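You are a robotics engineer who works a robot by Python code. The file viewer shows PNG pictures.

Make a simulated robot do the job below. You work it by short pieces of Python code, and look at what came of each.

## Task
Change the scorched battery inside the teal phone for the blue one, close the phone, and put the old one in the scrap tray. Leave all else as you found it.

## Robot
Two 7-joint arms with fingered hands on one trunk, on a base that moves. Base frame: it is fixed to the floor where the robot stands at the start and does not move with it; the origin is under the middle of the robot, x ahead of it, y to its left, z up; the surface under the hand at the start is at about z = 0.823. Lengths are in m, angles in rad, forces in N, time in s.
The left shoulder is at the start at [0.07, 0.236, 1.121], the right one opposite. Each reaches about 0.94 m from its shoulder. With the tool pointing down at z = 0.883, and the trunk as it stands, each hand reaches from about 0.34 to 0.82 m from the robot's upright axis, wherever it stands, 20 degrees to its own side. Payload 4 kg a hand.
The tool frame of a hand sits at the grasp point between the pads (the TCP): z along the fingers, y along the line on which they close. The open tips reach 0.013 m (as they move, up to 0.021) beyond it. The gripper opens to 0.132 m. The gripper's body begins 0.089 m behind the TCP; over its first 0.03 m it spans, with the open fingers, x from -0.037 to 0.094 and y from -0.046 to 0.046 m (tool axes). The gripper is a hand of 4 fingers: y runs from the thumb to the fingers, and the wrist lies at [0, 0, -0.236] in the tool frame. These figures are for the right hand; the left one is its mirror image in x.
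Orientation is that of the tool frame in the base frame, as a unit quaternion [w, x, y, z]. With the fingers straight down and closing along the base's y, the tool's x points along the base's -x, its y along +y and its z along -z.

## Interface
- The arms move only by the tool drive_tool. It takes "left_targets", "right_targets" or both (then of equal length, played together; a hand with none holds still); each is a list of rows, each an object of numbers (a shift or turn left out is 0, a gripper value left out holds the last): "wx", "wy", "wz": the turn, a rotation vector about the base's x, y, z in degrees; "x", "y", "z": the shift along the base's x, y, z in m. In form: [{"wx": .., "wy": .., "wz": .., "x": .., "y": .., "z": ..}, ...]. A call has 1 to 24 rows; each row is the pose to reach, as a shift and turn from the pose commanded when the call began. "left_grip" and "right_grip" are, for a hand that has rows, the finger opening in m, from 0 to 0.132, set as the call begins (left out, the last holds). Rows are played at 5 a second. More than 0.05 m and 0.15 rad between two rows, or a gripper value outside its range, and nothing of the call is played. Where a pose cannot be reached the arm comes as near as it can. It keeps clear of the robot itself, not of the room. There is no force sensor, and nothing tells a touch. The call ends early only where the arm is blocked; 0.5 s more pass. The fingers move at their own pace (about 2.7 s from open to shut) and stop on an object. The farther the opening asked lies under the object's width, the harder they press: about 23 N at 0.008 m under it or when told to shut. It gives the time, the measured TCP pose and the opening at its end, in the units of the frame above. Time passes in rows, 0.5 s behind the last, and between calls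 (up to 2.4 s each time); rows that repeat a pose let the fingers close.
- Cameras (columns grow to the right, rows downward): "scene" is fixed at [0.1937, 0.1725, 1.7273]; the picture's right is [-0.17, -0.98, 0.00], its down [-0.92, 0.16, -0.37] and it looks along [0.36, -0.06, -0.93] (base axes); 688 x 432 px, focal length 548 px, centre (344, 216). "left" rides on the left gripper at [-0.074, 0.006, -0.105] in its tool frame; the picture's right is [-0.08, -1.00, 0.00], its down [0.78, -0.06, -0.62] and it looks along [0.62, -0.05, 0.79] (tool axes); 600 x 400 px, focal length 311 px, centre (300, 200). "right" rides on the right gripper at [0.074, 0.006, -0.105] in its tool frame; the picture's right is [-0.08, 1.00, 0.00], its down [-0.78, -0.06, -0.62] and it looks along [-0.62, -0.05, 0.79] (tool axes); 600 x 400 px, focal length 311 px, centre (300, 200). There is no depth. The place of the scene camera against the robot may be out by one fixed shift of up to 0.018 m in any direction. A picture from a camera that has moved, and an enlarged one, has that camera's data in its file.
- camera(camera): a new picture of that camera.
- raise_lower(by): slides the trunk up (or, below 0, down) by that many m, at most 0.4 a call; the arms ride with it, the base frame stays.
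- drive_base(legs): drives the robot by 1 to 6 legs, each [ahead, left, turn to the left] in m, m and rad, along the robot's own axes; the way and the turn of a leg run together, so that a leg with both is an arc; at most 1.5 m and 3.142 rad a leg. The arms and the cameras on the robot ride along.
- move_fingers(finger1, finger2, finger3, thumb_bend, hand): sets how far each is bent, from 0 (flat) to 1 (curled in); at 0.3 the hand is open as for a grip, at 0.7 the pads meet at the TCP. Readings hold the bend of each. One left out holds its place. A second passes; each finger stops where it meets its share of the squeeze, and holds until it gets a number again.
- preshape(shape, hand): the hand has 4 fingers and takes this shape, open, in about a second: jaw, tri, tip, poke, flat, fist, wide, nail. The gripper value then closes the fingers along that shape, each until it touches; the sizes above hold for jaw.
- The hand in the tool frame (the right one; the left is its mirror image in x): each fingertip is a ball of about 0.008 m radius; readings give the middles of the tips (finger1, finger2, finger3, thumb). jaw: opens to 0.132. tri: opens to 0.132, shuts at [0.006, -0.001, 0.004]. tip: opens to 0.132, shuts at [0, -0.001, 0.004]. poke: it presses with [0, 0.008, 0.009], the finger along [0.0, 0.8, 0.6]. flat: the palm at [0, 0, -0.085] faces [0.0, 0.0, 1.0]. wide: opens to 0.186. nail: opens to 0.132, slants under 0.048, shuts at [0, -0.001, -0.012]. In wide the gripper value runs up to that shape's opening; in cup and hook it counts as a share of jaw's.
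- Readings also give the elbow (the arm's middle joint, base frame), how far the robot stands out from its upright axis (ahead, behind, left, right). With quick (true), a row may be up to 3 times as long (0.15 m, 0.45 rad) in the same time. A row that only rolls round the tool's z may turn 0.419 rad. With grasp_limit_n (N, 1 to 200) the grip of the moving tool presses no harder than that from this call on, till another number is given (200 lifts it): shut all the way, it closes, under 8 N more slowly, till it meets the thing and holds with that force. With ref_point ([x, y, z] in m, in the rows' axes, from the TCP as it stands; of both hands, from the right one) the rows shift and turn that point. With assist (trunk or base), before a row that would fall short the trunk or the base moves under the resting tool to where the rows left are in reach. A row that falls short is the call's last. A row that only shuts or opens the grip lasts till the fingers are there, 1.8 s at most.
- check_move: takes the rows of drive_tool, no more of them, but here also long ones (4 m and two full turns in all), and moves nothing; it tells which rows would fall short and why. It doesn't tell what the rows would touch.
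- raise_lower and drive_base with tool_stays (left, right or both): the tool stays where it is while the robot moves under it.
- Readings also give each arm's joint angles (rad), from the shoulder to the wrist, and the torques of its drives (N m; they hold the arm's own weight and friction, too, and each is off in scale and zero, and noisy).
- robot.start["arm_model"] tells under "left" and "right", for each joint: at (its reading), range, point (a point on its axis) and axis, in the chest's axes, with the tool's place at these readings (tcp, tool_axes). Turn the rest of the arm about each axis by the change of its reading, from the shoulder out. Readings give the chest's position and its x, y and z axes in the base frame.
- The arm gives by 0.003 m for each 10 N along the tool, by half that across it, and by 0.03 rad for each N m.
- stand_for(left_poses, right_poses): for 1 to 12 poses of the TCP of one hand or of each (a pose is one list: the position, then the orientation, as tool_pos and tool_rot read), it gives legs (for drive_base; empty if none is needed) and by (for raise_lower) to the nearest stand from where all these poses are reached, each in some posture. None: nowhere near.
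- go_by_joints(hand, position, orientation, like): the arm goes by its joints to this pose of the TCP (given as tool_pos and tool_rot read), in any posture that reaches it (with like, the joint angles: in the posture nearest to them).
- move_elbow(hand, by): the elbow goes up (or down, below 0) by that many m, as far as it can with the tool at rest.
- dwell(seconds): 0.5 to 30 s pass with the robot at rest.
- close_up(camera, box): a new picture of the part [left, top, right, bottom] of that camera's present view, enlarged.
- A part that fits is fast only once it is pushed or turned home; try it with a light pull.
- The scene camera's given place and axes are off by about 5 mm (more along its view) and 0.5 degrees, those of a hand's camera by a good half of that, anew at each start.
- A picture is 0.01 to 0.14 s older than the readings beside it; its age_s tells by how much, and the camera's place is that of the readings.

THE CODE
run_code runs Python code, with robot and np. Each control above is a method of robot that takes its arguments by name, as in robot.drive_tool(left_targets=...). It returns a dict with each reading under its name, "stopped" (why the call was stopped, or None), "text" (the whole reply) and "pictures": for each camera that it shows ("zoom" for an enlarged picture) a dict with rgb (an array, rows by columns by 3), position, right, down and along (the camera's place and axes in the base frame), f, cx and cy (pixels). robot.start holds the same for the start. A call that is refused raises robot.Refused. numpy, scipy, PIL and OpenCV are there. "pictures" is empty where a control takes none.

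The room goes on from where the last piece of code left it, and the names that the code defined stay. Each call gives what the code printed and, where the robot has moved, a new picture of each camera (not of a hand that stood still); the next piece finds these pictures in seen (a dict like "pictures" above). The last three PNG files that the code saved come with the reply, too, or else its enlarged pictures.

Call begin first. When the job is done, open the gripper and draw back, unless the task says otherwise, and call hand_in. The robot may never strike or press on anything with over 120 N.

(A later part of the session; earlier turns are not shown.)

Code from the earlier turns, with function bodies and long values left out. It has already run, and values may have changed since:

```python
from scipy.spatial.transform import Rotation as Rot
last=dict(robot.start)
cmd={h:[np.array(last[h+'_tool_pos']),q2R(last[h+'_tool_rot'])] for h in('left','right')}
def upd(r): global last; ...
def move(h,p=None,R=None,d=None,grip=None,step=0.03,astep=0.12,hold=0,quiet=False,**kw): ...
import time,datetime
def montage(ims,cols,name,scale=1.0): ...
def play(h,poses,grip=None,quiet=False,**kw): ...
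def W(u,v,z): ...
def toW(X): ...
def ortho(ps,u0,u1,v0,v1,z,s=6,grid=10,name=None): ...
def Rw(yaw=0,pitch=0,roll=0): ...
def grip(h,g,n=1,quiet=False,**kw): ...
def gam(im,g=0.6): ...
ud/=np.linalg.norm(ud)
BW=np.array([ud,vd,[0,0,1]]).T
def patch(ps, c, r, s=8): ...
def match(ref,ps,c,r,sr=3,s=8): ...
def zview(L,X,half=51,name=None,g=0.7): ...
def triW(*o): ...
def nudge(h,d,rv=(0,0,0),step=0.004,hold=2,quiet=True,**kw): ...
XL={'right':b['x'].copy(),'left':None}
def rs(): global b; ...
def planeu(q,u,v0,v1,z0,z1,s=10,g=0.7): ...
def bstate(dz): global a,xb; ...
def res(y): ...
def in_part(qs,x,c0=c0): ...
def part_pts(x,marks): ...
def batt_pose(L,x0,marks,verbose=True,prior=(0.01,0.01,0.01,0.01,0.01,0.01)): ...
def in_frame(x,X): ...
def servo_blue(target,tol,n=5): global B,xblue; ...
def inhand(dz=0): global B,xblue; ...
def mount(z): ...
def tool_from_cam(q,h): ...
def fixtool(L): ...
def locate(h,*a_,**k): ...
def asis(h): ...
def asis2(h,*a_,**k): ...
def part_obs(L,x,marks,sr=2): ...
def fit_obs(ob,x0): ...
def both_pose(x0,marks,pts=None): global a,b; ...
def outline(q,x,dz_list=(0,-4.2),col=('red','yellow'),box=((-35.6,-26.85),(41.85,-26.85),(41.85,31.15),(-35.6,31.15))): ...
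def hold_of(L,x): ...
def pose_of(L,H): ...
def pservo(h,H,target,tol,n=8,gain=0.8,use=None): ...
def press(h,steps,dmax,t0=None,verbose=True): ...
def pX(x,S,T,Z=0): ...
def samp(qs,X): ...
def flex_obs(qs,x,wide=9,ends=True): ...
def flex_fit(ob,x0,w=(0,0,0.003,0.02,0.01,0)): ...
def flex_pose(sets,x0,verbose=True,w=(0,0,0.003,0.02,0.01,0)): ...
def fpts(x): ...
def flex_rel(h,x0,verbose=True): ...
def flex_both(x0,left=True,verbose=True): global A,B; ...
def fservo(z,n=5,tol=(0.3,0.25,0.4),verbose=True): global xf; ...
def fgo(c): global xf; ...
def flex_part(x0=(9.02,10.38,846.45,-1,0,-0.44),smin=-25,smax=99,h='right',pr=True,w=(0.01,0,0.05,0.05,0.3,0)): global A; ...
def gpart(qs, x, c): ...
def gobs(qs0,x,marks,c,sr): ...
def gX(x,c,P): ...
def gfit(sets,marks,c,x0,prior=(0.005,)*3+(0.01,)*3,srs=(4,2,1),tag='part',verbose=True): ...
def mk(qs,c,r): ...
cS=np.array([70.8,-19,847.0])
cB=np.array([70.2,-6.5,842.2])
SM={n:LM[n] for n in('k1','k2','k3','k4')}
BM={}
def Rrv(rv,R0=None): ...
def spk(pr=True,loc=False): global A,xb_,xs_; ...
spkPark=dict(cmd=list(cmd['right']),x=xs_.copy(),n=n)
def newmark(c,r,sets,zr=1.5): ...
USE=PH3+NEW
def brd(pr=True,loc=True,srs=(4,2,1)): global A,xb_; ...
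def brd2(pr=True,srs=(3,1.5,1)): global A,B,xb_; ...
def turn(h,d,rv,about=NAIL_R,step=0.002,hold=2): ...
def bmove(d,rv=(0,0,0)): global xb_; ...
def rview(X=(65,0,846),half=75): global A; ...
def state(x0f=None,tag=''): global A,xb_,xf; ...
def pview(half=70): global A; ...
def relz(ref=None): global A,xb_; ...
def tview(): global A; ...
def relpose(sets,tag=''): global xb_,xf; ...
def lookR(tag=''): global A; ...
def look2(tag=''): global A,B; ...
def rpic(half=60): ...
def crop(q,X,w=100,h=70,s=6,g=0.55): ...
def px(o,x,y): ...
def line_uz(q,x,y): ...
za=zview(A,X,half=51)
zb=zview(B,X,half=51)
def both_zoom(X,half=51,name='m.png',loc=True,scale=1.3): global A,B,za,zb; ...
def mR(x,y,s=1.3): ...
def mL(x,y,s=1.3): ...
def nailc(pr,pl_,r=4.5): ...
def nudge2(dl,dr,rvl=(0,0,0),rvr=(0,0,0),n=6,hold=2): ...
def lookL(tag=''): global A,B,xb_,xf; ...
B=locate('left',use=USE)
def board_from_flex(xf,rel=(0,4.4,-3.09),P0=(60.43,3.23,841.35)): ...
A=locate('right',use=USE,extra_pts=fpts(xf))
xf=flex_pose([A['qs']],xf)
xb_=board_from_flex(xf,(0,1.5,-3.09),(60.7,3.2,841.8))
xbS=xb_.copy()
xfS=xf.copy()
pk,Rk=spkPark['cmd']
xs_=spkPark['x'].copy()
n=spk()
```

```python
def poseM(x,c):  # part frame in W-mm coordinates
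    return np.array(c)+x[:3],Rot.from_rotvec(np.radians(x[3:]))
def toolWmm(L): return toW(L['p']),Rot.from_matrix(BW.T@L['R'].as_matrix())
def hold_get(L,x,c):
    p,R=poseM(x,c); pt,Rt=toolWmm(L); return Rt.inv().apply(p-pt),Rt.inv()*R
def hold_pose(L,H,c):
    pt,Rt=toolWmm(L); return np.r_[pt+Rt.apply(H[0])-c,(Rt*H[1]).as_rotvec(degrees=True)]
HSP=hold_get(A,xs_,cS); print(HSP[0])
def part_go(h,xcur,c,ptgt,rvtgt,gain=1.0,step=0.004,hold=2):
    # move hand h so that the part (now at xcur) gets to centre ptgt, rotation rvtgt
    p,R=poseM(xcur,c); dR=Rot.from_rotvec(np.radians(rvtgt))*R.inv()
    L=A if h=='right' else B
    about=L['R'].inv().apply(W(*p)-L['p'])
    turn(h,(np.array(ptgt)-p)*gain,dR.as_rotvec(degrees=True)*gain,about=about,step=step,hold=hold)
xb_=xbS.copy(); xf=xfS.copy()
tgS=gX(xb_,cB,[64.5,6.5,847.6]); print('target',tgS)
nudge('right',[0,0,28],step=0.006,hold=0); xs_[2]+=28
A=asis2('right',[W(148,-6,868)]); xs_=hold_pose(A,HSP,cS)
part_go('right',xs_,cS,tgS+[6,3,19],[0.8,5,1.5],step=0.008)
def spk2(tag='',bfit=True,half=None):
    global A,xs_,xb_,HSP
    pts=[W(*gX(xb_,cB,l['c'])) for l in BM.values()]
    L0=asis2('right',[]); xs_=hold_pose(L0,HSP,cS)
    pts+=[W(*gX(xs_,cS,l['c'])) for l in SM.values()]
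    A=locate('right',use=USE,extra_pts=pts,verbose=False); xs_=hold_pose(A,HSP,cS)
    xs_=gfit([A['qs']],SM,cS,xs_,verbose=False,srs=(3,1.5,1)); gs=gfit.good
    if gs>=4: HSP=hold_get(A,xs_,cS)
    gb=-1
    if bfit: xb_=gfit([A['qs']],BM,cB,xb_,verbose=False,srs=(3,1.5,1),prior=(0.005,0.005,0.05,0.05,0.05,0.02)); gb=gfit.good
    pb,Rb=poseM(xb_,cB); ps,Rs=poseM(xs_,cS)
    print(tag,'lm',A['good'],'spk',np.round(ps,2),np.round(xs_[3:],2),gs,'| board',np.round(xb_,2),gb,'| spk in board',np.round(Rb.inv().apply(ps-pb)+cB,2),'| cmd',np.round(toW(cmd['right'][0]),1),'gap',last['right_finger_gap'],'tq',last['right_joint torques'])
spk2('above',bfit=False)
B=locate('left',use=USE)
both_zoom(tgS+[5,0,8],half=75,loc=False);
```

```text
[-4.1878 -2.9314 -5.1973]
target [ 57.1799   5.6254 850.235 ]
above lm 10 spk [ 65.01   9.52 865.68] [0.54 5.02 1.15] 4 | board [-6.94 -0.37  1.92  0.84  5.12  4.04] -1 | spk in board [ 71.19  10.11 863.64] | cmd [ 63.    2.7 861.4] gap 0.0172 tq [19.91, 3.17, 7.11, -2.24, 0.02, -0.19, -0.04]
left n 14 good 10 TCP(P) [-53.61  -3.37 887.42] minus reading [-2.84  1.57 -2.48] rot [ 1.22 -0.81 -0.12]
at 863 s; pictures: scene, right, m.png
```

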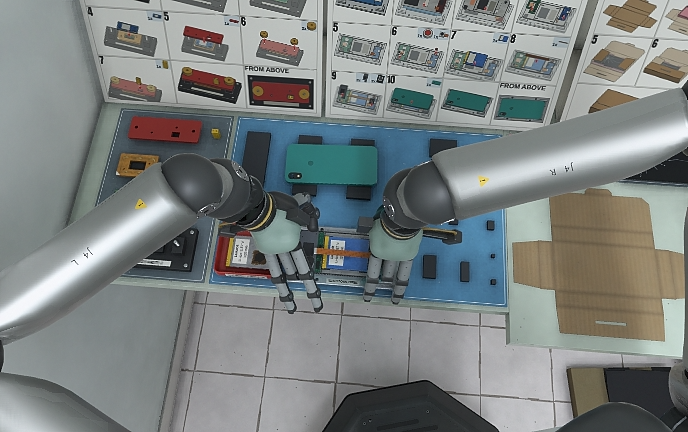

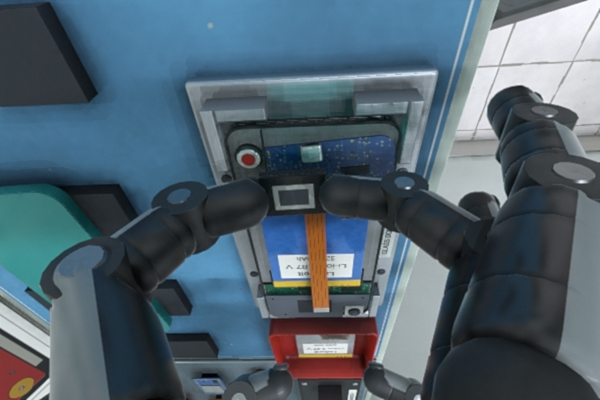

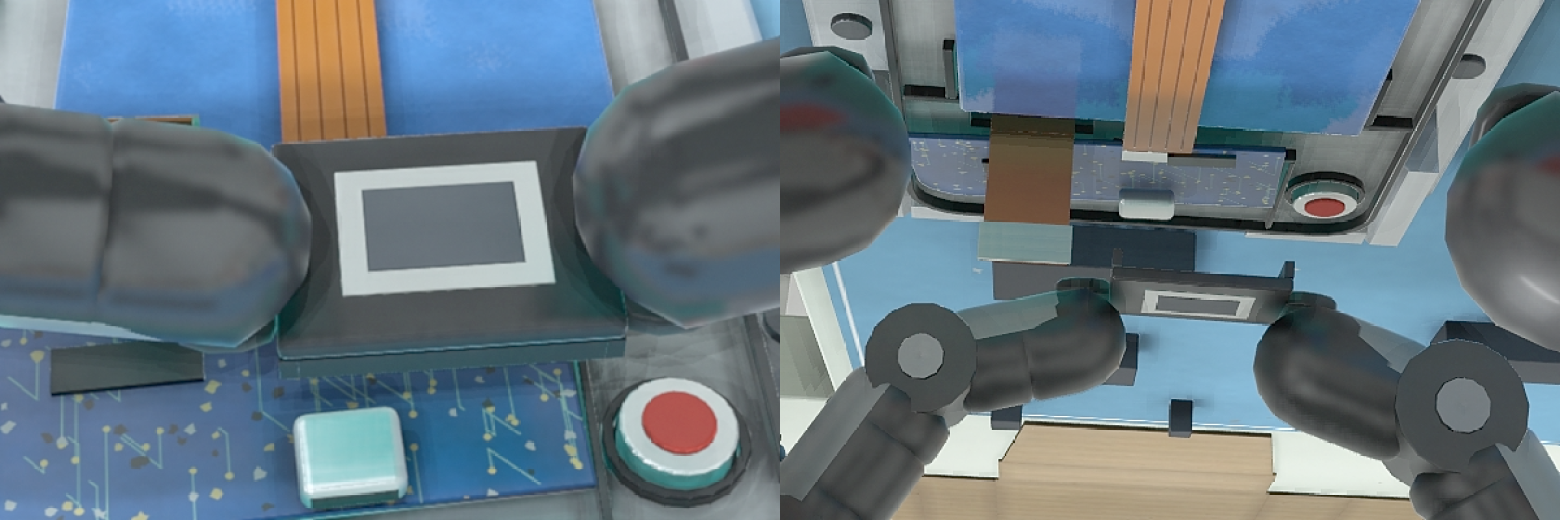

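```python
part_go('right',xs_,cS,tgS+[4,1,5.5],[0.8,5,1.5],step=0.003); spk2('mid')
part_go('right',xs_,cS,gX(xb_,cB,[64.5,6.8,847.6+3.8]),[0.8,5,1.5],step=0.002); spk2('over')
B=locate('left',use=USE)
both_zoom(tgS+[5,0,0],half=60,loc=False);
```

```text
mid lm 9 spk [ 60.56   7.47 855.96] [0.46 5.01 1.65] 4 | board [-6.19 -0.58  1.56 -0.2  -2.29  4.66] 5 | spk in board [ 68.43   8.22 854.55] | cmd [ 59.1  -0.2 851.5] gap 0.0172 tq [20.23, 2.7, 7.54, -2.25, -0.13, -0.19, 0.0]
over lm 9 spk [ 55.82   5.54 852.71] [0.99 4.97 1.67] 4 | board [-6.41 -0.51  2.34  0.03  3.82  4.47] 6 | spk in board [ 62.71   6.66 849.85] | cmd [ 55.5  -1.9 848.2] gap 0.0172 tq [19.71, 3.66, 7.25, -2.29, -0.02, -0.06, -0.07]
left n 13 good 10 TCP(P) [-53.82  -3.36 887.42] minus reading [-2.86  1.63 -2.48] rot [ 1.36 -0.89 -0.07]
at 866 s; pictures: scene, right, m.png
```

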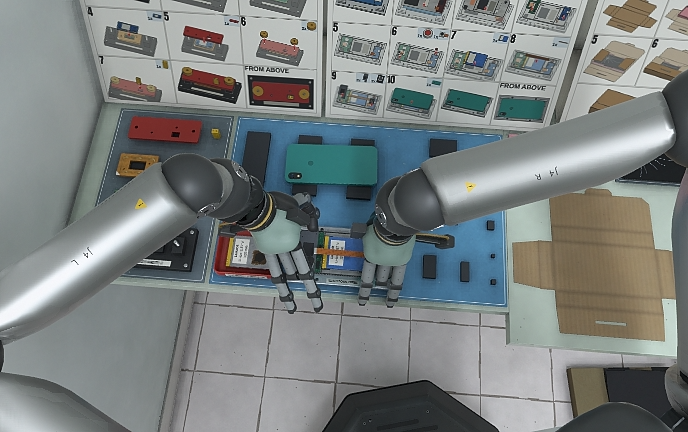

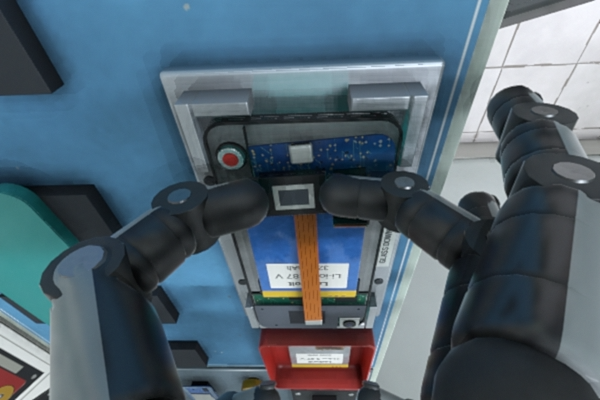

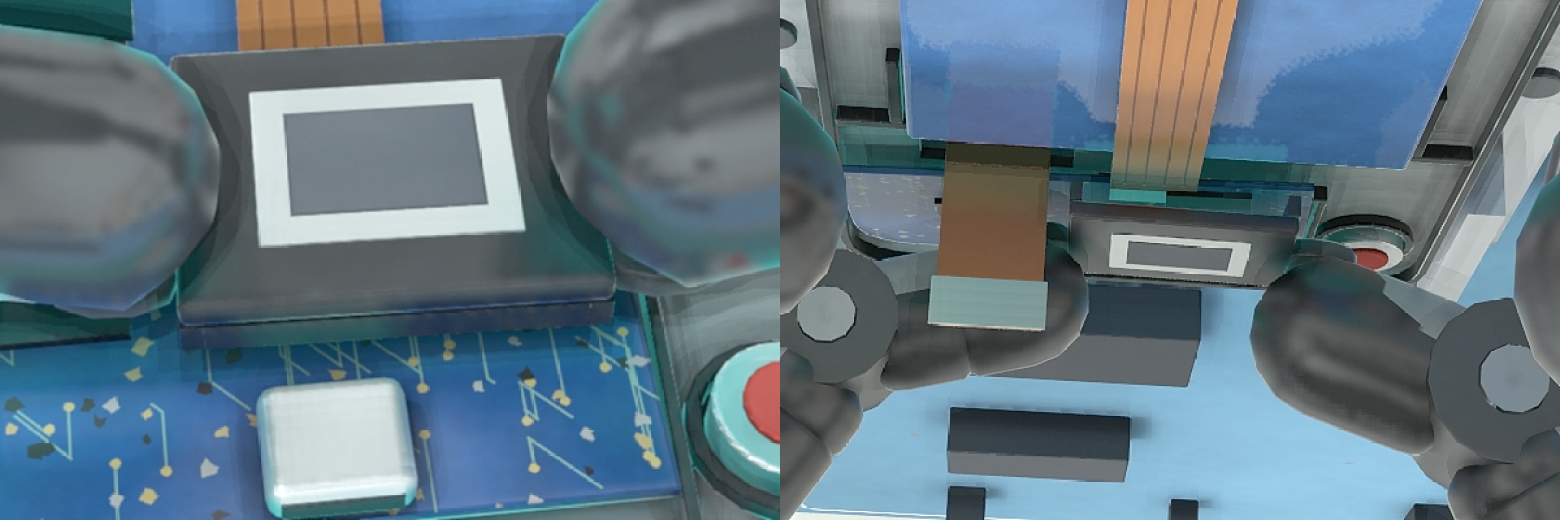

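```python
xb_=xbS.copy()
def trk(tag='',half=62):
    global xb_,xf,B
    spk2(tag,bfit=False)
    xb_=gfit([A['qs']],BM,cB,xb_,verbose=False,srs=(3,1.5,1),prior=(0.002,0.002,0.3,0.3,0.3,0.01)); gb=gfit.good
    pts=fpts(xf); B=locate('left',use=USE,extra_pts=pts,verbose=False)
    xf=flex_pose([A['qs'],B['qs']],xf,verbose=False,w=(0,0,0.003,0.02,0.003,0))
    pb,Rb=poseM(xb_,cB)
    print('     board',np.round(xb_,2),gb,'flex',np.round(xf,2),'plug in board',np.round(Rb.inv().apply(toW(pX(xf,np.array(52.2),0.))-pb)+cB,2),'corner',np.round(toW(pX(xf,np.array(54.3),0.,-3.35)),2))
    return both_zoom([62,4,847],half=half,loc=False,name=None)
nudge('right',[1.2,0.3,-2.3],step=0.0008,hold=2); ims=trk('down')
nudge('right',[2.0,0,-0.2],step=0.0005,hold=2); ims+=trk('p1')
montage(ims,2,'m.png',scale=1.2)
```

```text
down lm 9 spk [ 56.89   5.17 851.18] [0.9  4.99 1.77] 4 | board [-6.94 -0.37  1.92  0.84  5.12  4.04] -1 | spk in board [ 64.1    6.08 848.52] | cmd [ 56.7  -1.6 845.9] gap 0.0172 tq [19.88, 2.91, 7.34, -2.47, -0.06, -0.08, -0.04]
     board [-6.57 -0.47  2.17  0.84  5.11  3.98] 4 flex [  1.65   0.62 854.87 -10.54   0.3    0.77] plug in board [ 60.16   2.6  851.35] corner [ 55.93   0.71 851.23]
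p1 lm 13 spk [ 58.71   4.75 850.08] [0.65 5.58 1.75] 4 | board [-6.57 -0.47  2.17  0.84  5.11  3.98] -1 | spk in board [ 65.63   5.63 847.31] | cmd [ 58.7  -1.6 845.7] gap 0.0172 tq [19.15, 3.37, 6.17, -1.69, -0.42, 0.21, -0.1]
     board [-6.37 -0.25  2.16  0.84  5.12  2.92] 2 flex [ -0.27   2.11 857.07  -8.22   9.07   0.81] plug in board [ 57.78   3.2  845.4 ] corner [ 52.82   1.78 845.21]
at 868 s; pictures: scene, m.png
```

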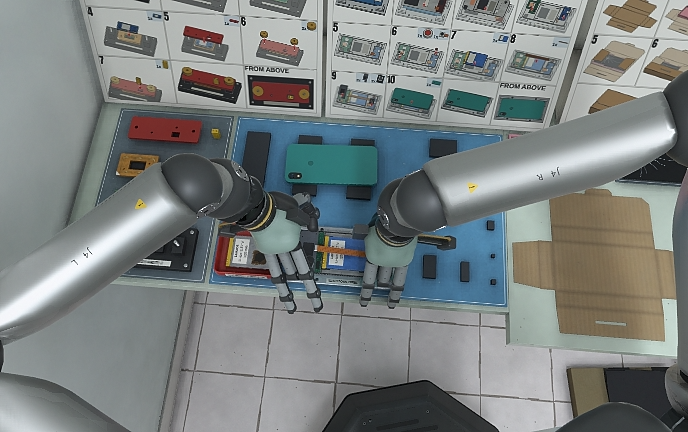

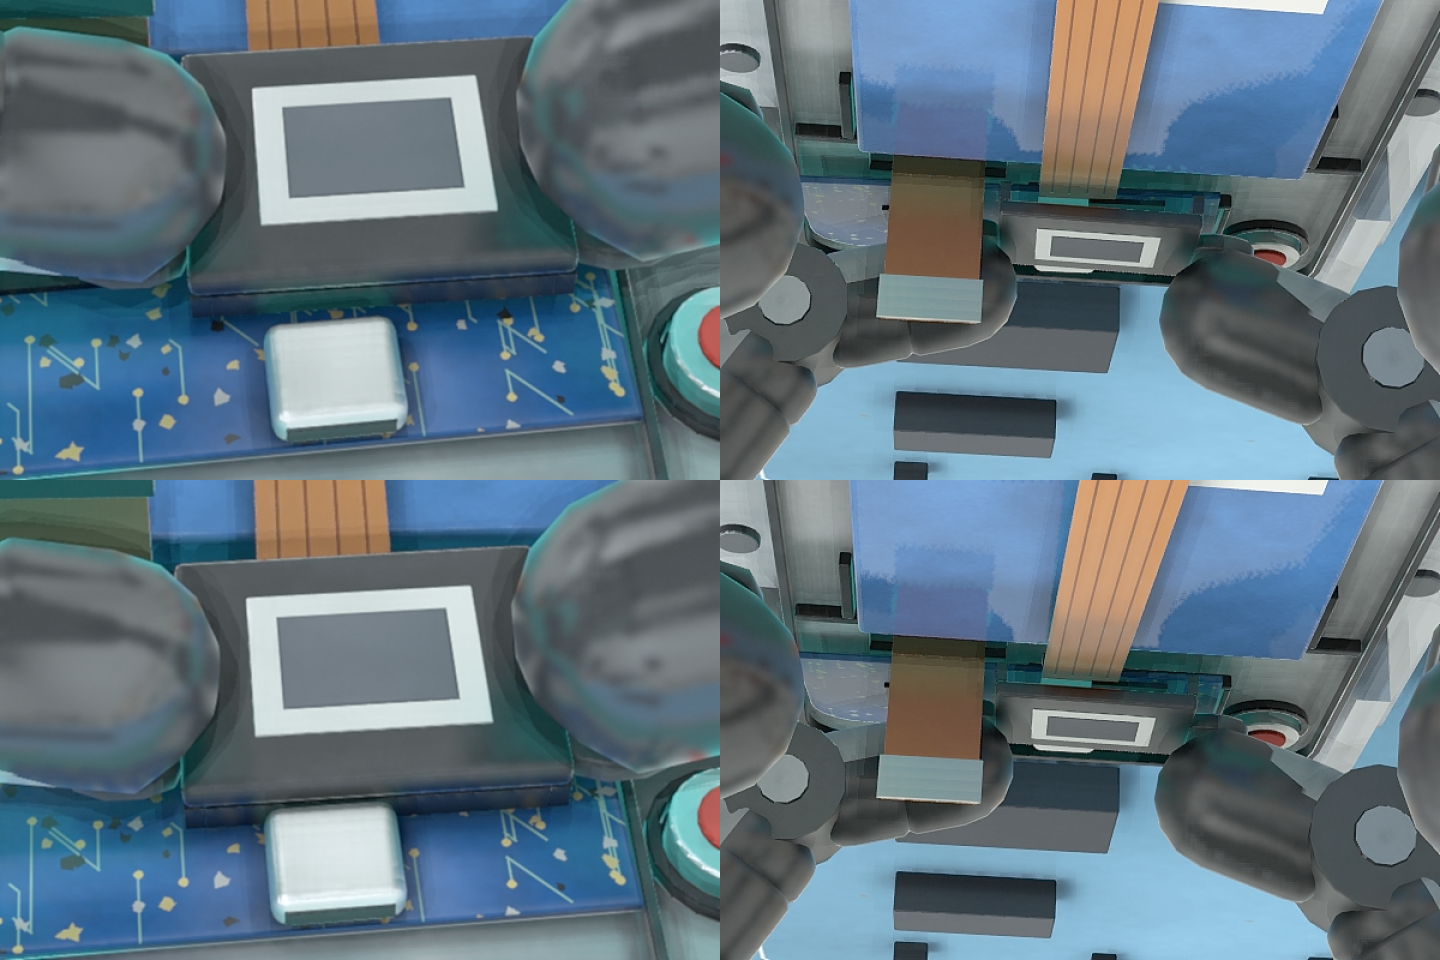

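```python
ims=both_zoom([-49,0,860],half=51,loc=False,name='m.png')
for x0_ in ([1.5,1.1,850.3,0.8,5.8,1.3],[1.7,1.5,854,0.8,10,1.0]):
    flex_pose([A['qs']],np.array(x0_))
```

```text
flex [ 21.05   2.43 850.31   0.83   9.57  -0.05] n 32 ends 0 rms 0.015 stations [-46, -42, -36, -30, -22, -14, 14, 22]
flex [ -2.54   2.45 853.79   2.13   7.18  -0.28] n 48 ends 2 rms 0.037 stations [-48, -46, -42, -36, -30, -22, 14, 22, 36, 42, 46, 48]
at 868 s; pictures: m.png
```

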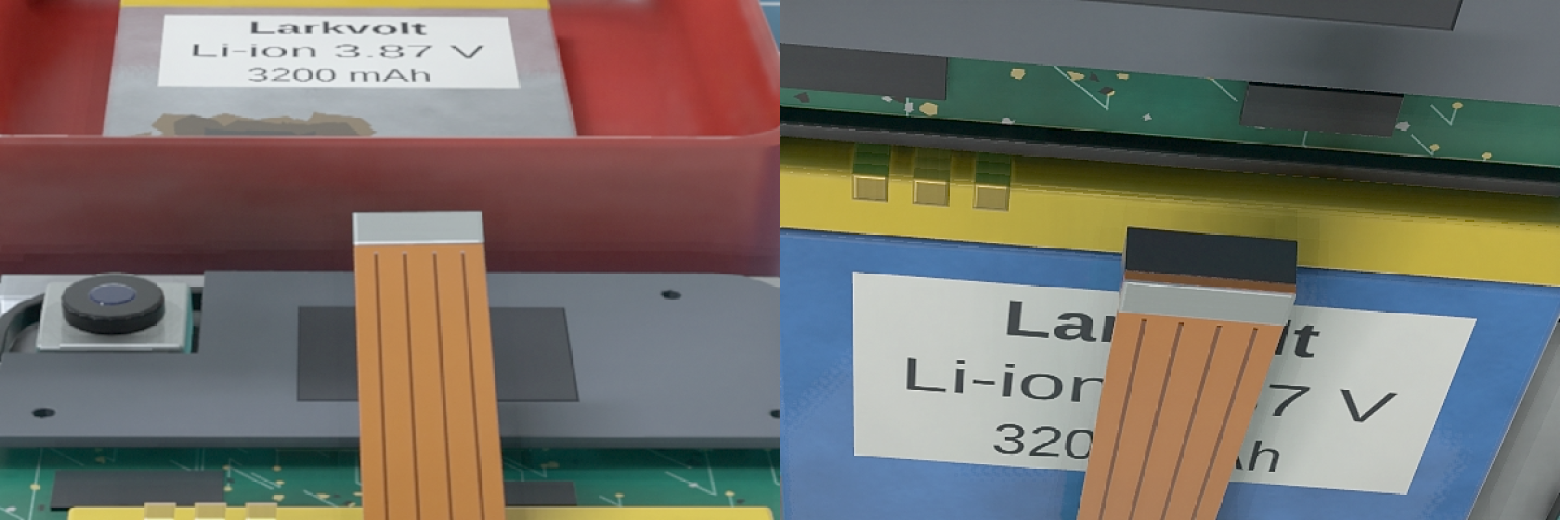

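```python
c1=triW((za,*mR(355,244)),(zb,*mL(1119,311))); c2=triW((za,*mR(483,243)),(zb,*mL(1288,325)))
c=(c1+c2)/2; print('pitch',np.degrees(np.arcsin((c[2]-845.2)/102.2)), 'joint u',c[0]+np.sqrt(102.2**2-(c[2]-845.2)**2))
```

```text
[-46.7   -2.79 862.41] [array([-0.1,  0. ]), array([-0.1, -0. ])]
[-46.69   7.6  862.61] [array([-1. ,  0.2]), array([-1.3, -0.3])]
pitch 9.751598660101445 joint u 54.02921910504187
at 868 s; pictures: none, as the robot has not moved
```

```python
nudge('right',[-1.5,0,0.3],step=0.0008,hold=1)
nudge('right',[1,1,8],step=0.002,hold=0)
nudge('right',[0,4,14],step=0.005,hold=0)
nudge('right',[-12,-2,0],step=0.005,hold=3)
xb_=xbS.copy(); xf=xfS.copy(); spk2('back')
def relz(ref=None,tag=''):
    global A,xb_
    A=locate('right',use=USE,extra_pts=[W(*gX(xb_,cB,l['c'])) for l in BM.values()],verbose=False)
    q=zview(A,W(*gX(xb_,cB,[63,2,842.2])),half=50)
    xb_=gfit([A['qs']],BM,cB,xb_,verbose=False,srs=(2,1)); qb=gpart([q],xb_,cB)
    P={'cornerA':((62.3,-1.8,842.3),1.3),'edge':((58.8,-1.6,842.3),1.3),'b1':((68.5,1,842.2),3),'b2':((67,5,842.2),2.4),'b3':((66,-6,842.2),2.6)}
    if ref is None: return {k:(c,r,patch(qb,c,r,s=16)) for k,(c,r) in P.items()},q
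    out={k:match(p_,qb,c,r,1.2,s=16) for k,(c,r,p_) in ref.items()}
    print(tag,'t',last['time'],'board',np.round(xb_,2),{k:(None if m is None else np.round(m[0],3).tolist()) for k,m in out.items()})
    return out,q
REFZ,q0=relz(); relz(REFZ)
t_=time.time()
for i in range(2):
    upd(robot.dwell(seconds=30)); o_,q1=relz(REFZ)
print('wall',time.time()-t_, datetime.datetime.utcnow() if hasattr(datetime,'datetime') else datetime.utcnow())
montage([gam(q0['rgb'],0.7)[::-1,::-1],gam(q1['rgb'],0.7)[::-1,::-1]],2,'m.png',scale=1.3)
```

```text
back lm 17 spk [ 46.02   8.66 873.3 ] [1.02 5.07 1.69] 4 | board [-6.9  -0.12  2.37  2.12  4.38  2.63] 18 | spk in board [ 51.54  10.64 868.96] | cmd [ 46.2   1.4 868. ] gap 0.0172 tq [19.59, 3.98, 7.45, -2.66, 0.02, -0.09, -0.05]
 t 872.8 board [-6.89 -0.11  2.44  2.2   4.29  2.62] {'cornerA': [-0.0, 0.001], 'edge': [0.001, 0.001], 'b1': [0.003, -0.001], 'b2': [0.007, 0.003], 'b3': [0.002, -0.0]}
 t 902.8 board [-6.92 -0.09  2.39  2.18  4.29  2.62] {'cornerA': [0.004, 0.006], 'edge': [-0.004, 0.011], 'b1': [-0.001, -0.0], 'b2': [0.006, 0.003], 'b3': [-0.001, -0.002]}
 t 932.8 board [-6.91 -0.11  2.37  2.17  4.3   2.61] {'cornerA': [-0.002, 0.006], 'edge': [-0.004, 0.009], 'b1': [-0.002, -0.001], 'b2': [0.006, 0.003], 'b3': [-0.001, -0.004]}
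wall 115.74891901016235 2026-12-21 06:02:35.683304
at 933 s; pictures: scene, right, m.png
```

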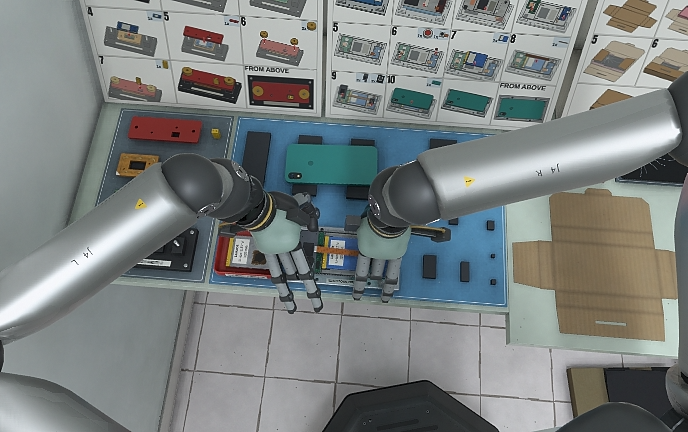

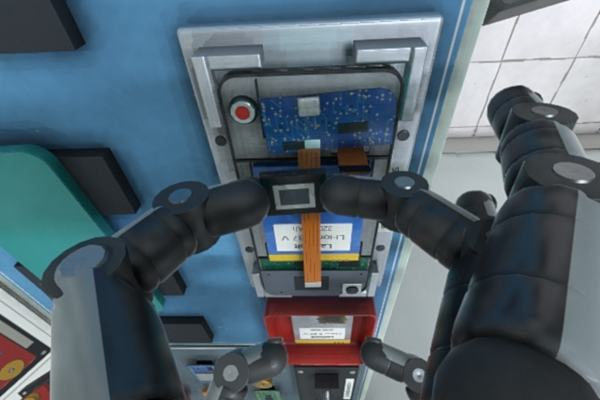

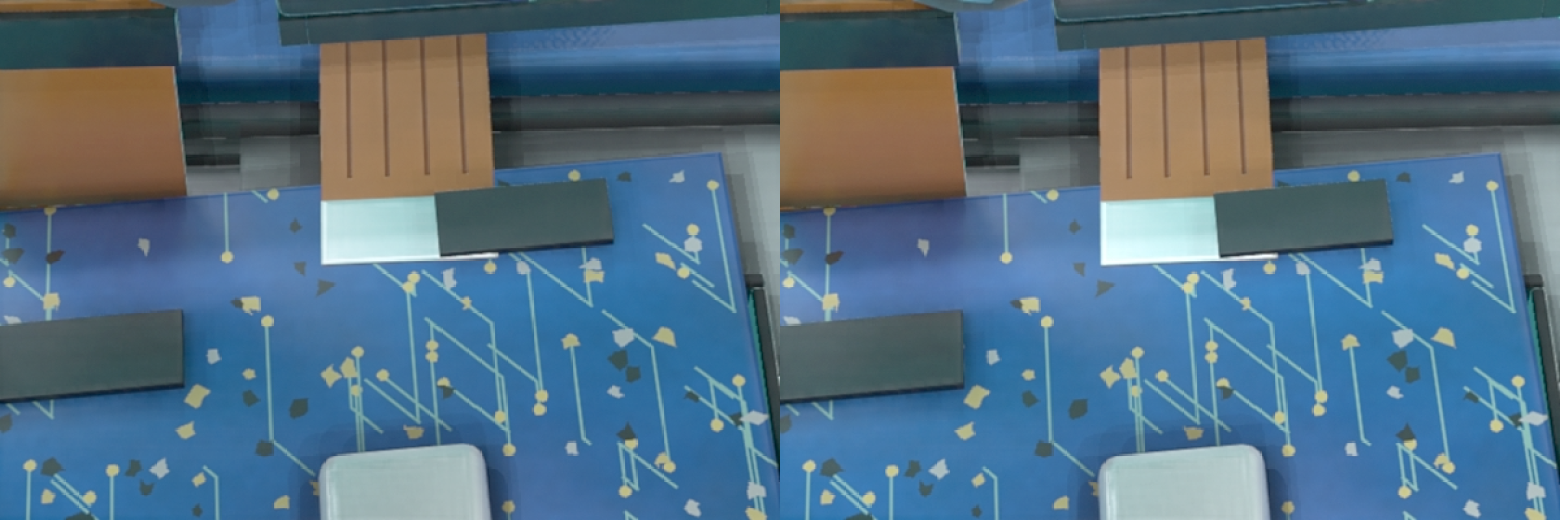

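```python
xbS=xb_.copy()
def leftplug(x0):
    # fit flex from right camera only with several starts, stations on the left half
    best=None
    for dp in (0,2,4,6,9):
        x=np.array(x0,float); x[4]+=dp; x[2]+=52*np.radians(dp)
        ob=flex_obs(A['qs'],x,ends=False)
        if best is None or len(ob)>best[0]: best=(len(ob),x)
    return best
move('right',W(58.7,0,866),cmd['right'][1],quiet=True,step=0.005)
move('right',W(57.2,-1.2,851),cmd['right'][1],quiet=True,step=0.004)
move('right',W(56.6,-1.4,846.2),cmd['right'][1],quiet=True,step=0.0012,hold=2)
def step_pics(tag):
    global B,xb_
    spk2(tag,bfit=False)
    B=locate('left',use=USE,verbose=False)
    i1=both_zoom([64,4,847],half=62,loc=False,name=None)
    i2=both_zoom([-47,0,858],half=60,loc=False,name=None)
    return [i1[0],i1[1],i2[1]]
ims=step_pics('start')
for i in range(2):
    nudge('right',[2.0,0,0],step=0.0005,hold=2); ims+=step_pics('p%d'%i)
montage(ims,3,'m.png',scale=0.9)
```

```text
start lm 15 spk [ 57.4   5.7 850.8] [1.2  5.17 1.82] 4 | board [-6.91 -0.11  2.37  2.17  4.3   2.61] -1 | spk in board [ 64.45   6.3  847.52] | cmd [ 56.6  -1.4 846.2] gap 0.0165 tq [19.69, 3.17, 6.98, -1.97, -0.03, -0.16, -0.03]
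p0 lm 15 spk [ 58.36   5.51 850.97] [1.22 5.18 1.77] 4 | board [-6.91 -0.11  2.37  2.17  4.3   2.61] -1 | spk in board [ 65.38   6.07 847.76] | cmd [ 58.6  -1.4 846.2] gap 0.0165 tq [19.87, 2.58, 7.04, -2.48, -0.03, -0.1, -0.05]
p1 lm 13 spk [ 59.07   5.28 850.46] [0.51 5.93 1.79] 4 | board [-6.91 -0.11  2.37  2.17  4.3   2.61] -1 | spk in board [ 66.12   5.79 847.32] | cmd [ 60.6  -1.4 846.2] gap 0.0166 tq [18.97, 3.73, 5.13, -1.03, -1.16, 0.43, -0.03]
at 939 s; pictures: scene, right, m.png
```

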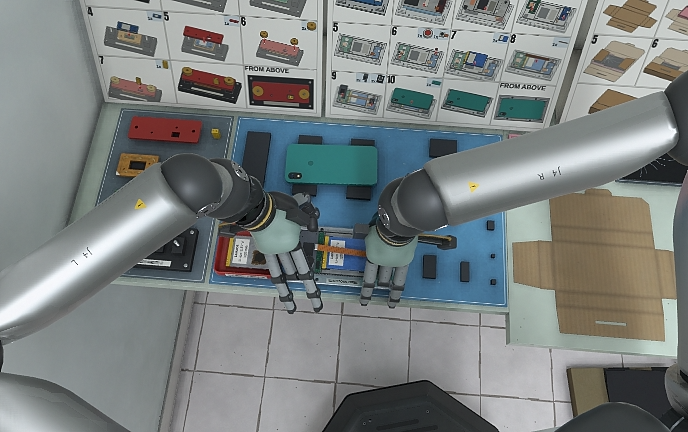

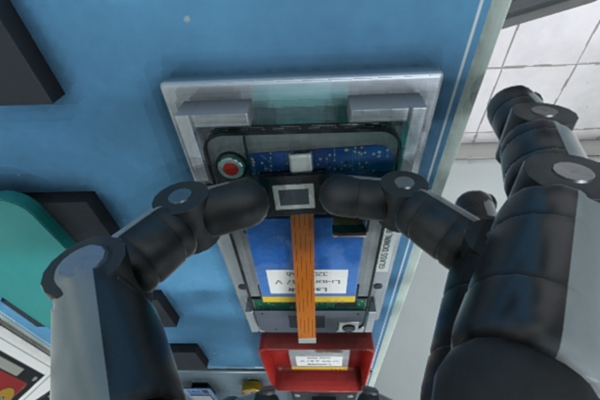

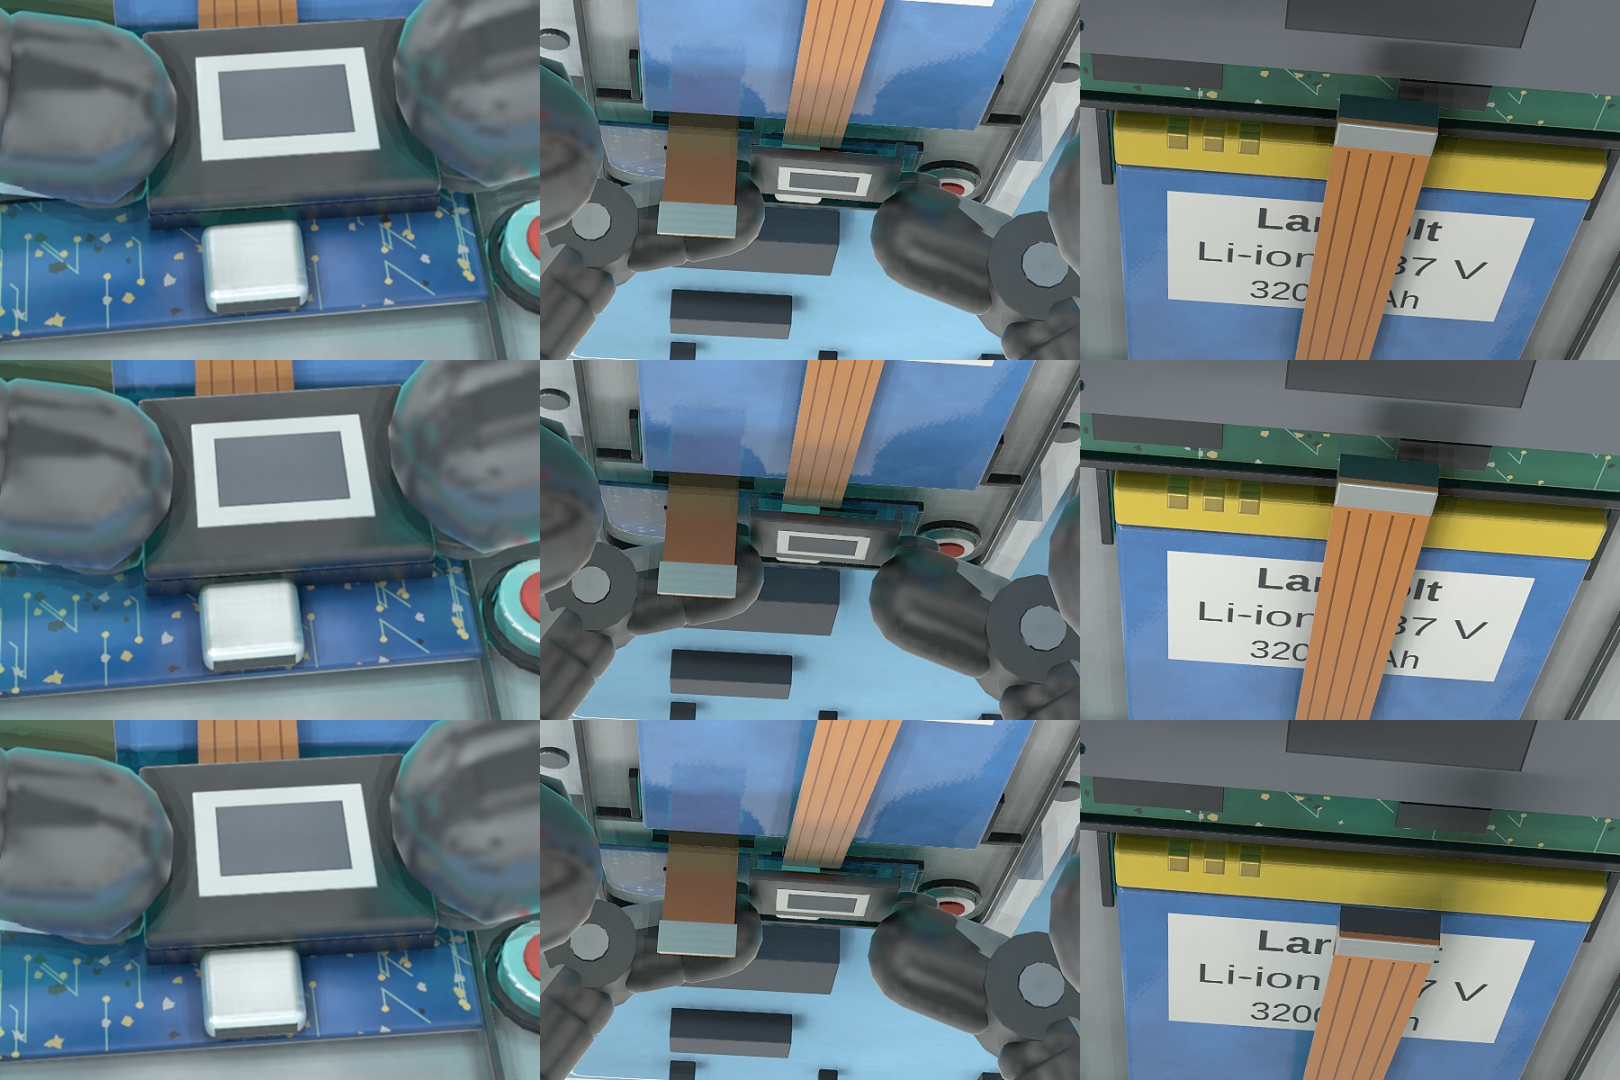

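```python
nudge('right',[-3.5,0,0.3],step=0.0008,hold=1)
nudge('right',[1,1,8],step=0.002,hold=0)
nudge('right',[0,4,14],step=0.005,hold=0)
nudge('right',[-12,-2,0],step=0.005,hold=3)
spk2('back'); relz(REFZ)
xf=np.array([1.7,2,850.2,2,5.3,0.]); B=locate('left',use=USE,extra_pts=fpts(xf)); xf=flex_pose([B['qs']],xf)
xf=flex_pose([B['qs']],xf)
both_zoom([-47,0,855],half=60,loc=False);
```

```text
back lm 18 spk [ 45.46   7.58 873.55] [0.53 5.11 1.71] 4 | board [-6.82 -0.26  2.14  0.3   5.69  2.3 ] 18 | spk in board [ 50.07   8.75 869.44] | cmd [ 46.1   1.6 868.5] gap 0.0166 tq [19.42, 3.58, 7.01, -2.52, 0.0, -0.1, -0.09]
 t 944.3 board [-6.83 -0.27  2.14  0.24  5.78  2.32] {'cornerA': [-0.067, 0.007], 'edge': [-0.034, -0.003], 'b1': [0.003, -0.0], 'b2': [0.007, 0.002], 'b3': [0.007, 0.003]}
left n 16 good 11 TCP(P) [-53.59  -3.38 887.17] minus reading [-2.63  1.61 -2.73] rot [ 1.34 -1.   -0.18]
flex [  3.04   3.57 850.03   1.49   6.38  -0.54] n 56 ends 2 rms 0.016 stations [-48, -46, -42, -36, -30, -22, -14, 14, 22, 30, 36, 42, 46, 48]
flex [  2.87   3.55 850.14   1.15   6.41  -0.51] n 56 ends 2 rms 0.016 stations [-48, -46, -42, -36, -30, -22, -14, 14, 22, 30, 36, 42, 46, 48]
at 944 s; pictures: scene, right, m.png
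```

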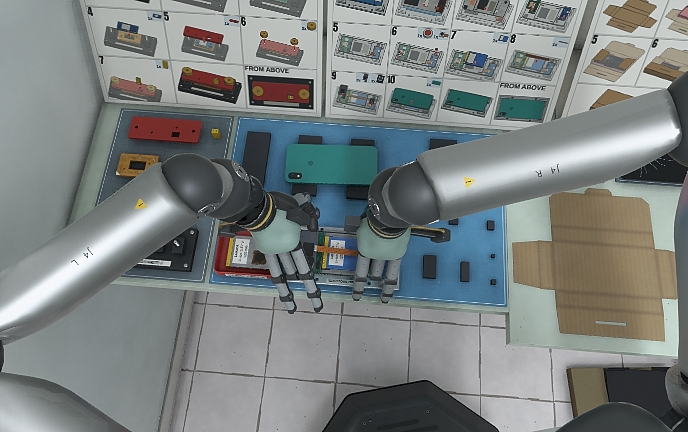

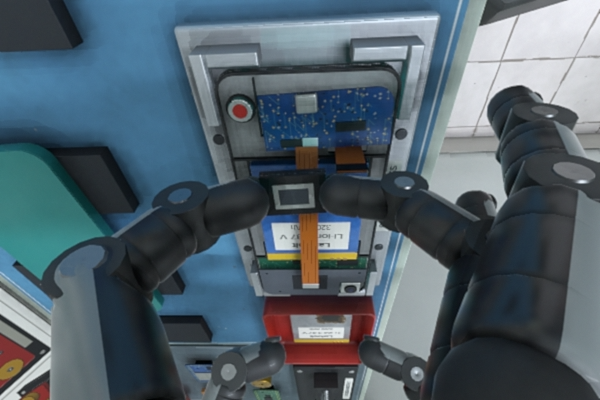

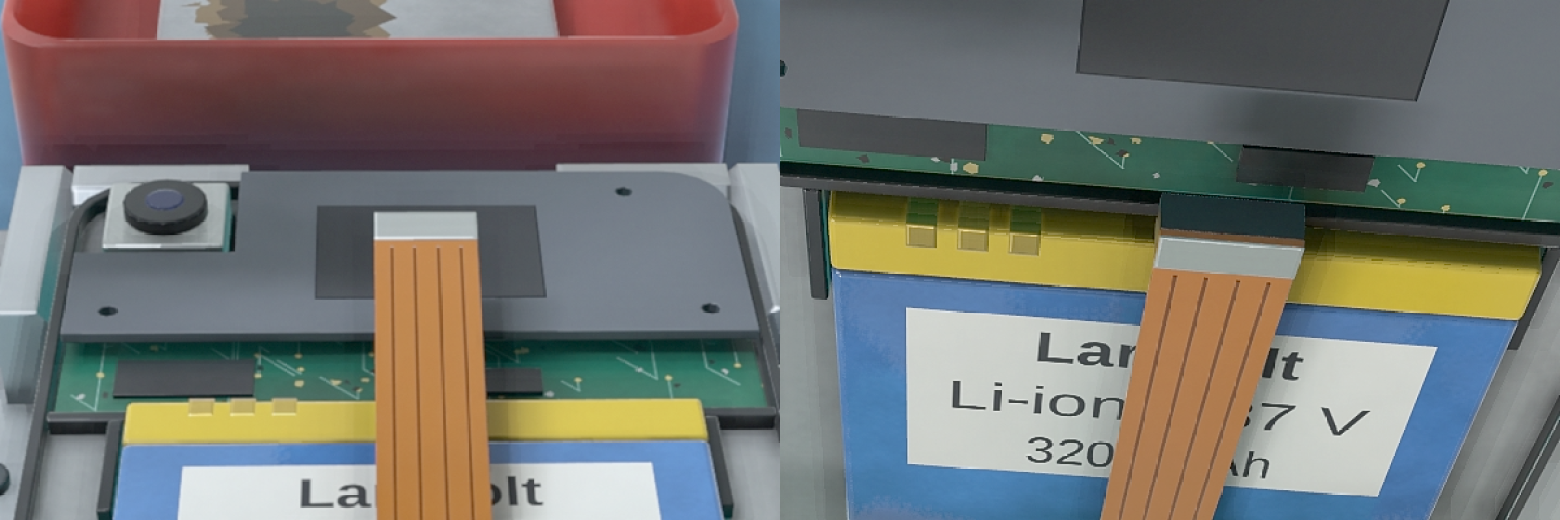

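```python
Rtap=cmd['right'][1]
def to_tap(u0=55.5,z0=846.2,v0=-1.4):
    move('right',W(u0+3,v0+1,866),Rtap,quiet=True,step=0.006)
    move('right',W(u0+1.5,v0,851),Rtap,quiet=True,step=0.005)
    move('right',W(u0,v0,z0),Rtap,quiet=True,step=0.002,hold=2)
def from_tap():
    nudge('right',[1.5,1,8],step=0.003,hold=0)
    move('right',W(58,3,868),Rtap,quiet=True,step=0.006)
    move('right',W(46.1,1.6,868.5),Rtap,quiet=True,step=0.006,hold=3)
def tap(d=6.0,stay=1,wait=5):
    p,R=cmd['right']; p1=p+ud*d/1000
    return play('right',[(p1,R)]*(1+stay)+[(p,R)]*(1+wait),quiet=True)
to_tap(); spk2('ready',bfit=False)
for i in range(5): tap(6.0)
spk2('after',bfit=False)
ims=both_zoom([64,4,847],half=62,loc=False,name=None)
from_tap(); spk2('back'); o_,q1=relz(REFZ)
montage(ims+[gam(q1['rgb'],0.7)[::-1,::-1]],3,'m.png',scale=0.9)
```

```text
ready lm 14 spk [ 56.02   5.34 851.27] [0.29 5.09 1.97] 4 | board [-6.83 -0.27  2.14  0.24  5.78  2.32] -1 | spk in board [ 62.68   5.94 848.33] | cmd [ 55.5  -1.4 846.2] gap 0.0166 tq [20.22, 3.79, 7.08, -2.4, -0.06, -0.03, -0.04]
after lm 14 spk [ 56.88   5.45 851.  ] [0.42 5.65 2.02] 4 | board [-6.83 -0.27  2.14  0.24  5.78  2.32] -1 | spk in board [ 63.57   6.01 848.15] | cmd [ 55.5  -1.4 846.2] gap 0.0164 tq [19.99, 3.61, 6.86, -2.5, -0.07, -0.12, -0.04]
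back lm 18 spk [ 46.43   9.3  873.58] [0.72 5.64 1.7 ] 4 | board [-6.4  -0.23  1.92  0.23  5.78  2.24] 18 | spk in board [ 50.6   10.37 869.72] | cmd [ 46.1   1.6 868.5] gap 0.0164 tq [19.96, 3.27, 7.25, -2.67, -0.08, -0.13, -0.01]
 t 959.7 board [-6.4  -0.24  1.93  0.25  5.78  2.23] {'cornerA': [-0.534, -0.007], 'edge': [-0.521, -0.016], 'b1': [0.003, 0.003], 'b2': [0.011, 0.005], 'b3': [0.006, 0.002]}
at 960 s; pictures: scene, m.png
```

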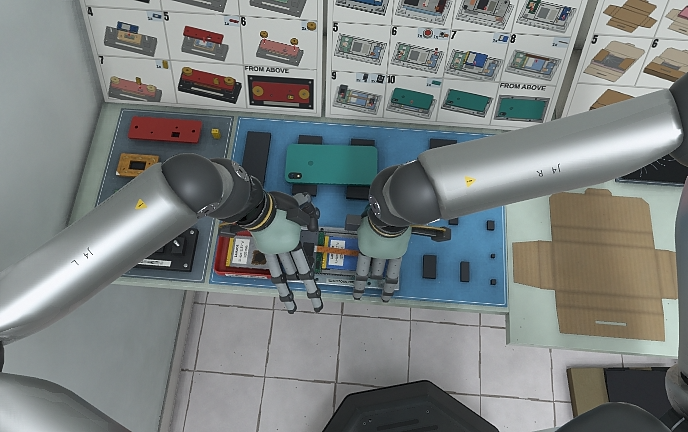

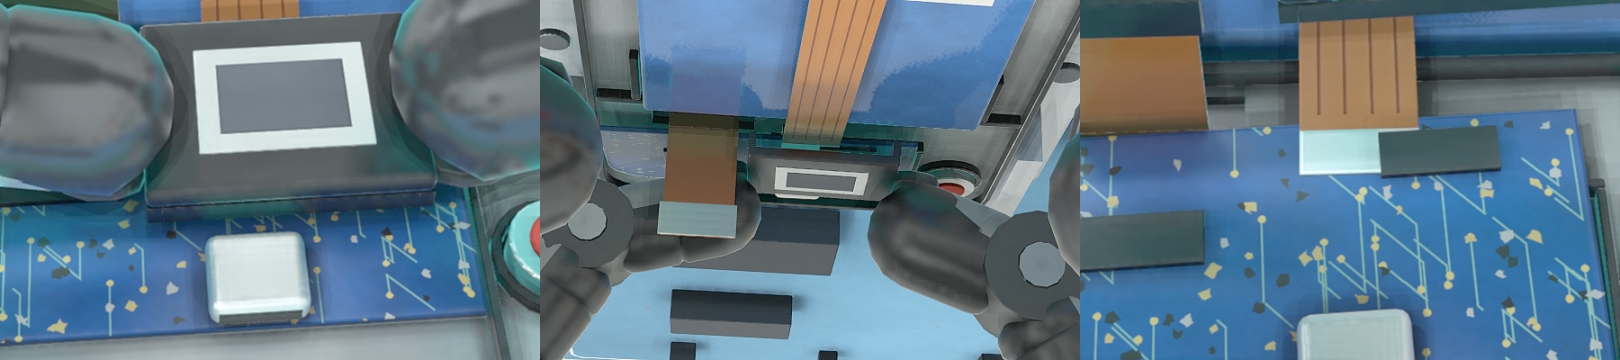

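```python
def overlap(tag=''):
    # plug's +u face in the board frame, from the stiffener's edge in the picture
    global A,xb_
    q=zview(A,W(*gX(xb_,cB,[63,2,842.2])),half=50); qb=gpart([q],xb_,cB)
    im=ortho(qb,52,68,-8,12,842.45,s=30,grid=2)
    return im
def batch(n,end,u0=55.5,z0=846.2,dpt=0.1):
    to_tap(u0,z0)
    for i in range(n): tap(end+dpt*i-u0,wait=4)
    spk2('after',bfit=False)
    ims=both_zoom([66,4,847],half=62,loc=False,name=None)
    from_tap(); xb_[0]+=dpt*n; spk2('back')
    return ims
ims=batch(12,62.0)
o_,q1=relz(REFZ)
montage(ims+[gam(overlap(),0.7)],3,'m.png',scale=0.9)
```

```text
after lm 13 spk [ 55.58   5.06 850.21] [0.89 6.74 1.89] 4 | board [-6.4  -0.24  1.93  0.25  5.78  2.23] -1 | spk in board [ 61.88   5.65 847.4 ] | cmd [ 55.5  -1.4 846.2] gap 0.0161 tq [18.71, 2.5, 7.48, -2.61, 0.55, -0.31, -0.1]
back lm 19 spk [ 45.49   6.99 873.65] [1.81 7.21 1.49] 4 | board [-6.78 -0.26  1.91  0.21  6.01  1.18] 18 | spk in board [ 49.57   7.75 869.66] | cmd [ 46.1   1.6 868.5] gap 0.016 tq [19.87, 3.67, 7.08, -2.76, -0.07, -0.1, -0.05]
 t 984.2 board [-6.78 -0.27  1.91  0.22  6.03  1.18] {'cornerA': None, 'edge': None, 'b1': [-0.0, -0.002], 'b2': [0.006, 0.001], 'b3': [-0.001, -0.0]}
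at 984 s; pictures: scene, m.png
```

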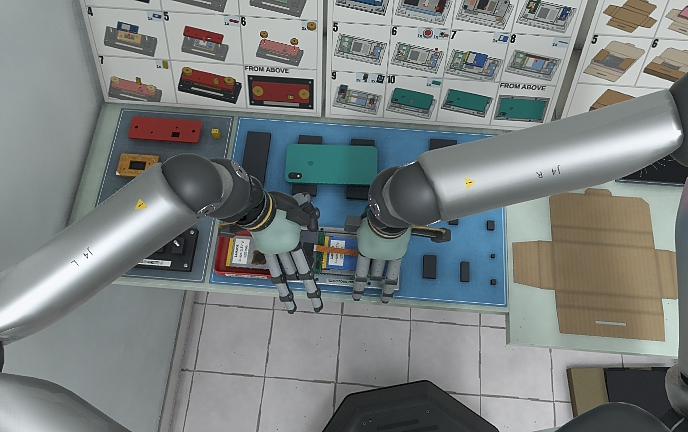

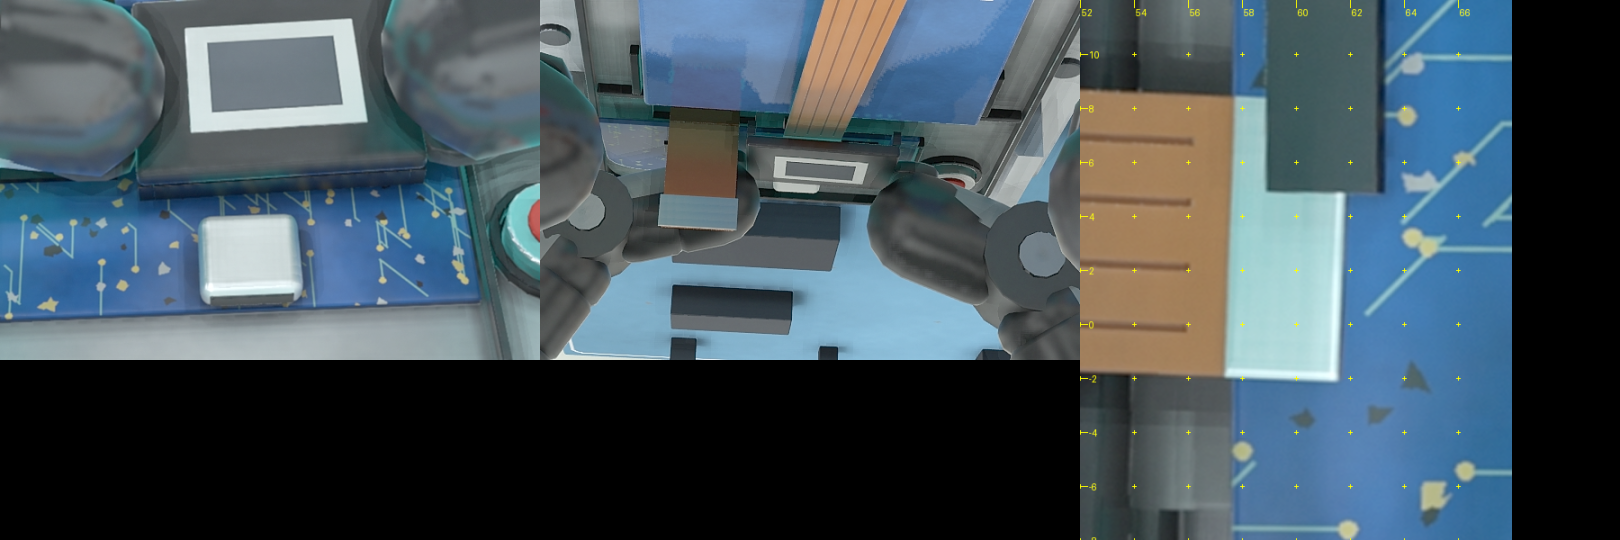

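```python
Rtap=Rot.from_rotvec(BW@np.radians([0,-1.2,0]))*Rtap
def batch(n,end,u0=55.5,z0=847.1,dpt=0.1):
    to_tap(u0,z0); spk2('ready',bfit=False)
    for i in range(n): tap(end+dpt*i-u0,wait=4)
    spk2('after',bfit=False)
    ims=both_zoom([66,4,847],half=62,loc=False,name=None)
    from_tap(); xb_[0]+=dpt*n+0.6; spk2('back')
    return ims
ims=batch(12,62.7,u0=56)
montage(ims+[gam(overlap(),0.7)],3,'m.png',scale=0.9)
```

```text
ready lm 13 spk [ 57.1    4.73 851.75] [1.51 6.34 1.79] 4 | board [-6.78 -0.27  1.91  0.22  6.03  1.18] -1 | spk in board [ 63.35   5.17 849.1 ] | cmd [ 56.   -1.4 847.1] gap 0.016 tq [20.36, 3.21, 7.1, -2.64, -0.12, -0.07, -0.09]
after lm 13 spk [ 55.24   6.9  850.9 ] [0.04 6.82 1.84] 4 | board [-6.78 -0.27  1.91  0.22  6.03  1.18] -1 | spk in board [ 61.63   7.36 848.05] | cmd [ 56.   -1.4 847.1] gap 0.0163 tq [19.99, 3.79, 6.84, -2.41, -0.07, -0.15, -0.03]
back lm 16 spk [ 44.73   8.45 874.6 ] [1.68 6.75 1.54] 4 | board [-3.9   0.01  1.77  0.15  5.61  1.81] 16 | spk in board [ 46.22   9.24 870.56] | cmd [ 46.1   1.6 868.5] gap 0.0159 tq [19.24, 3.95, 7.2, -2.81, -0.03, -0.12, -0.06]
at 1008 s; pictures: scene, m.png
```

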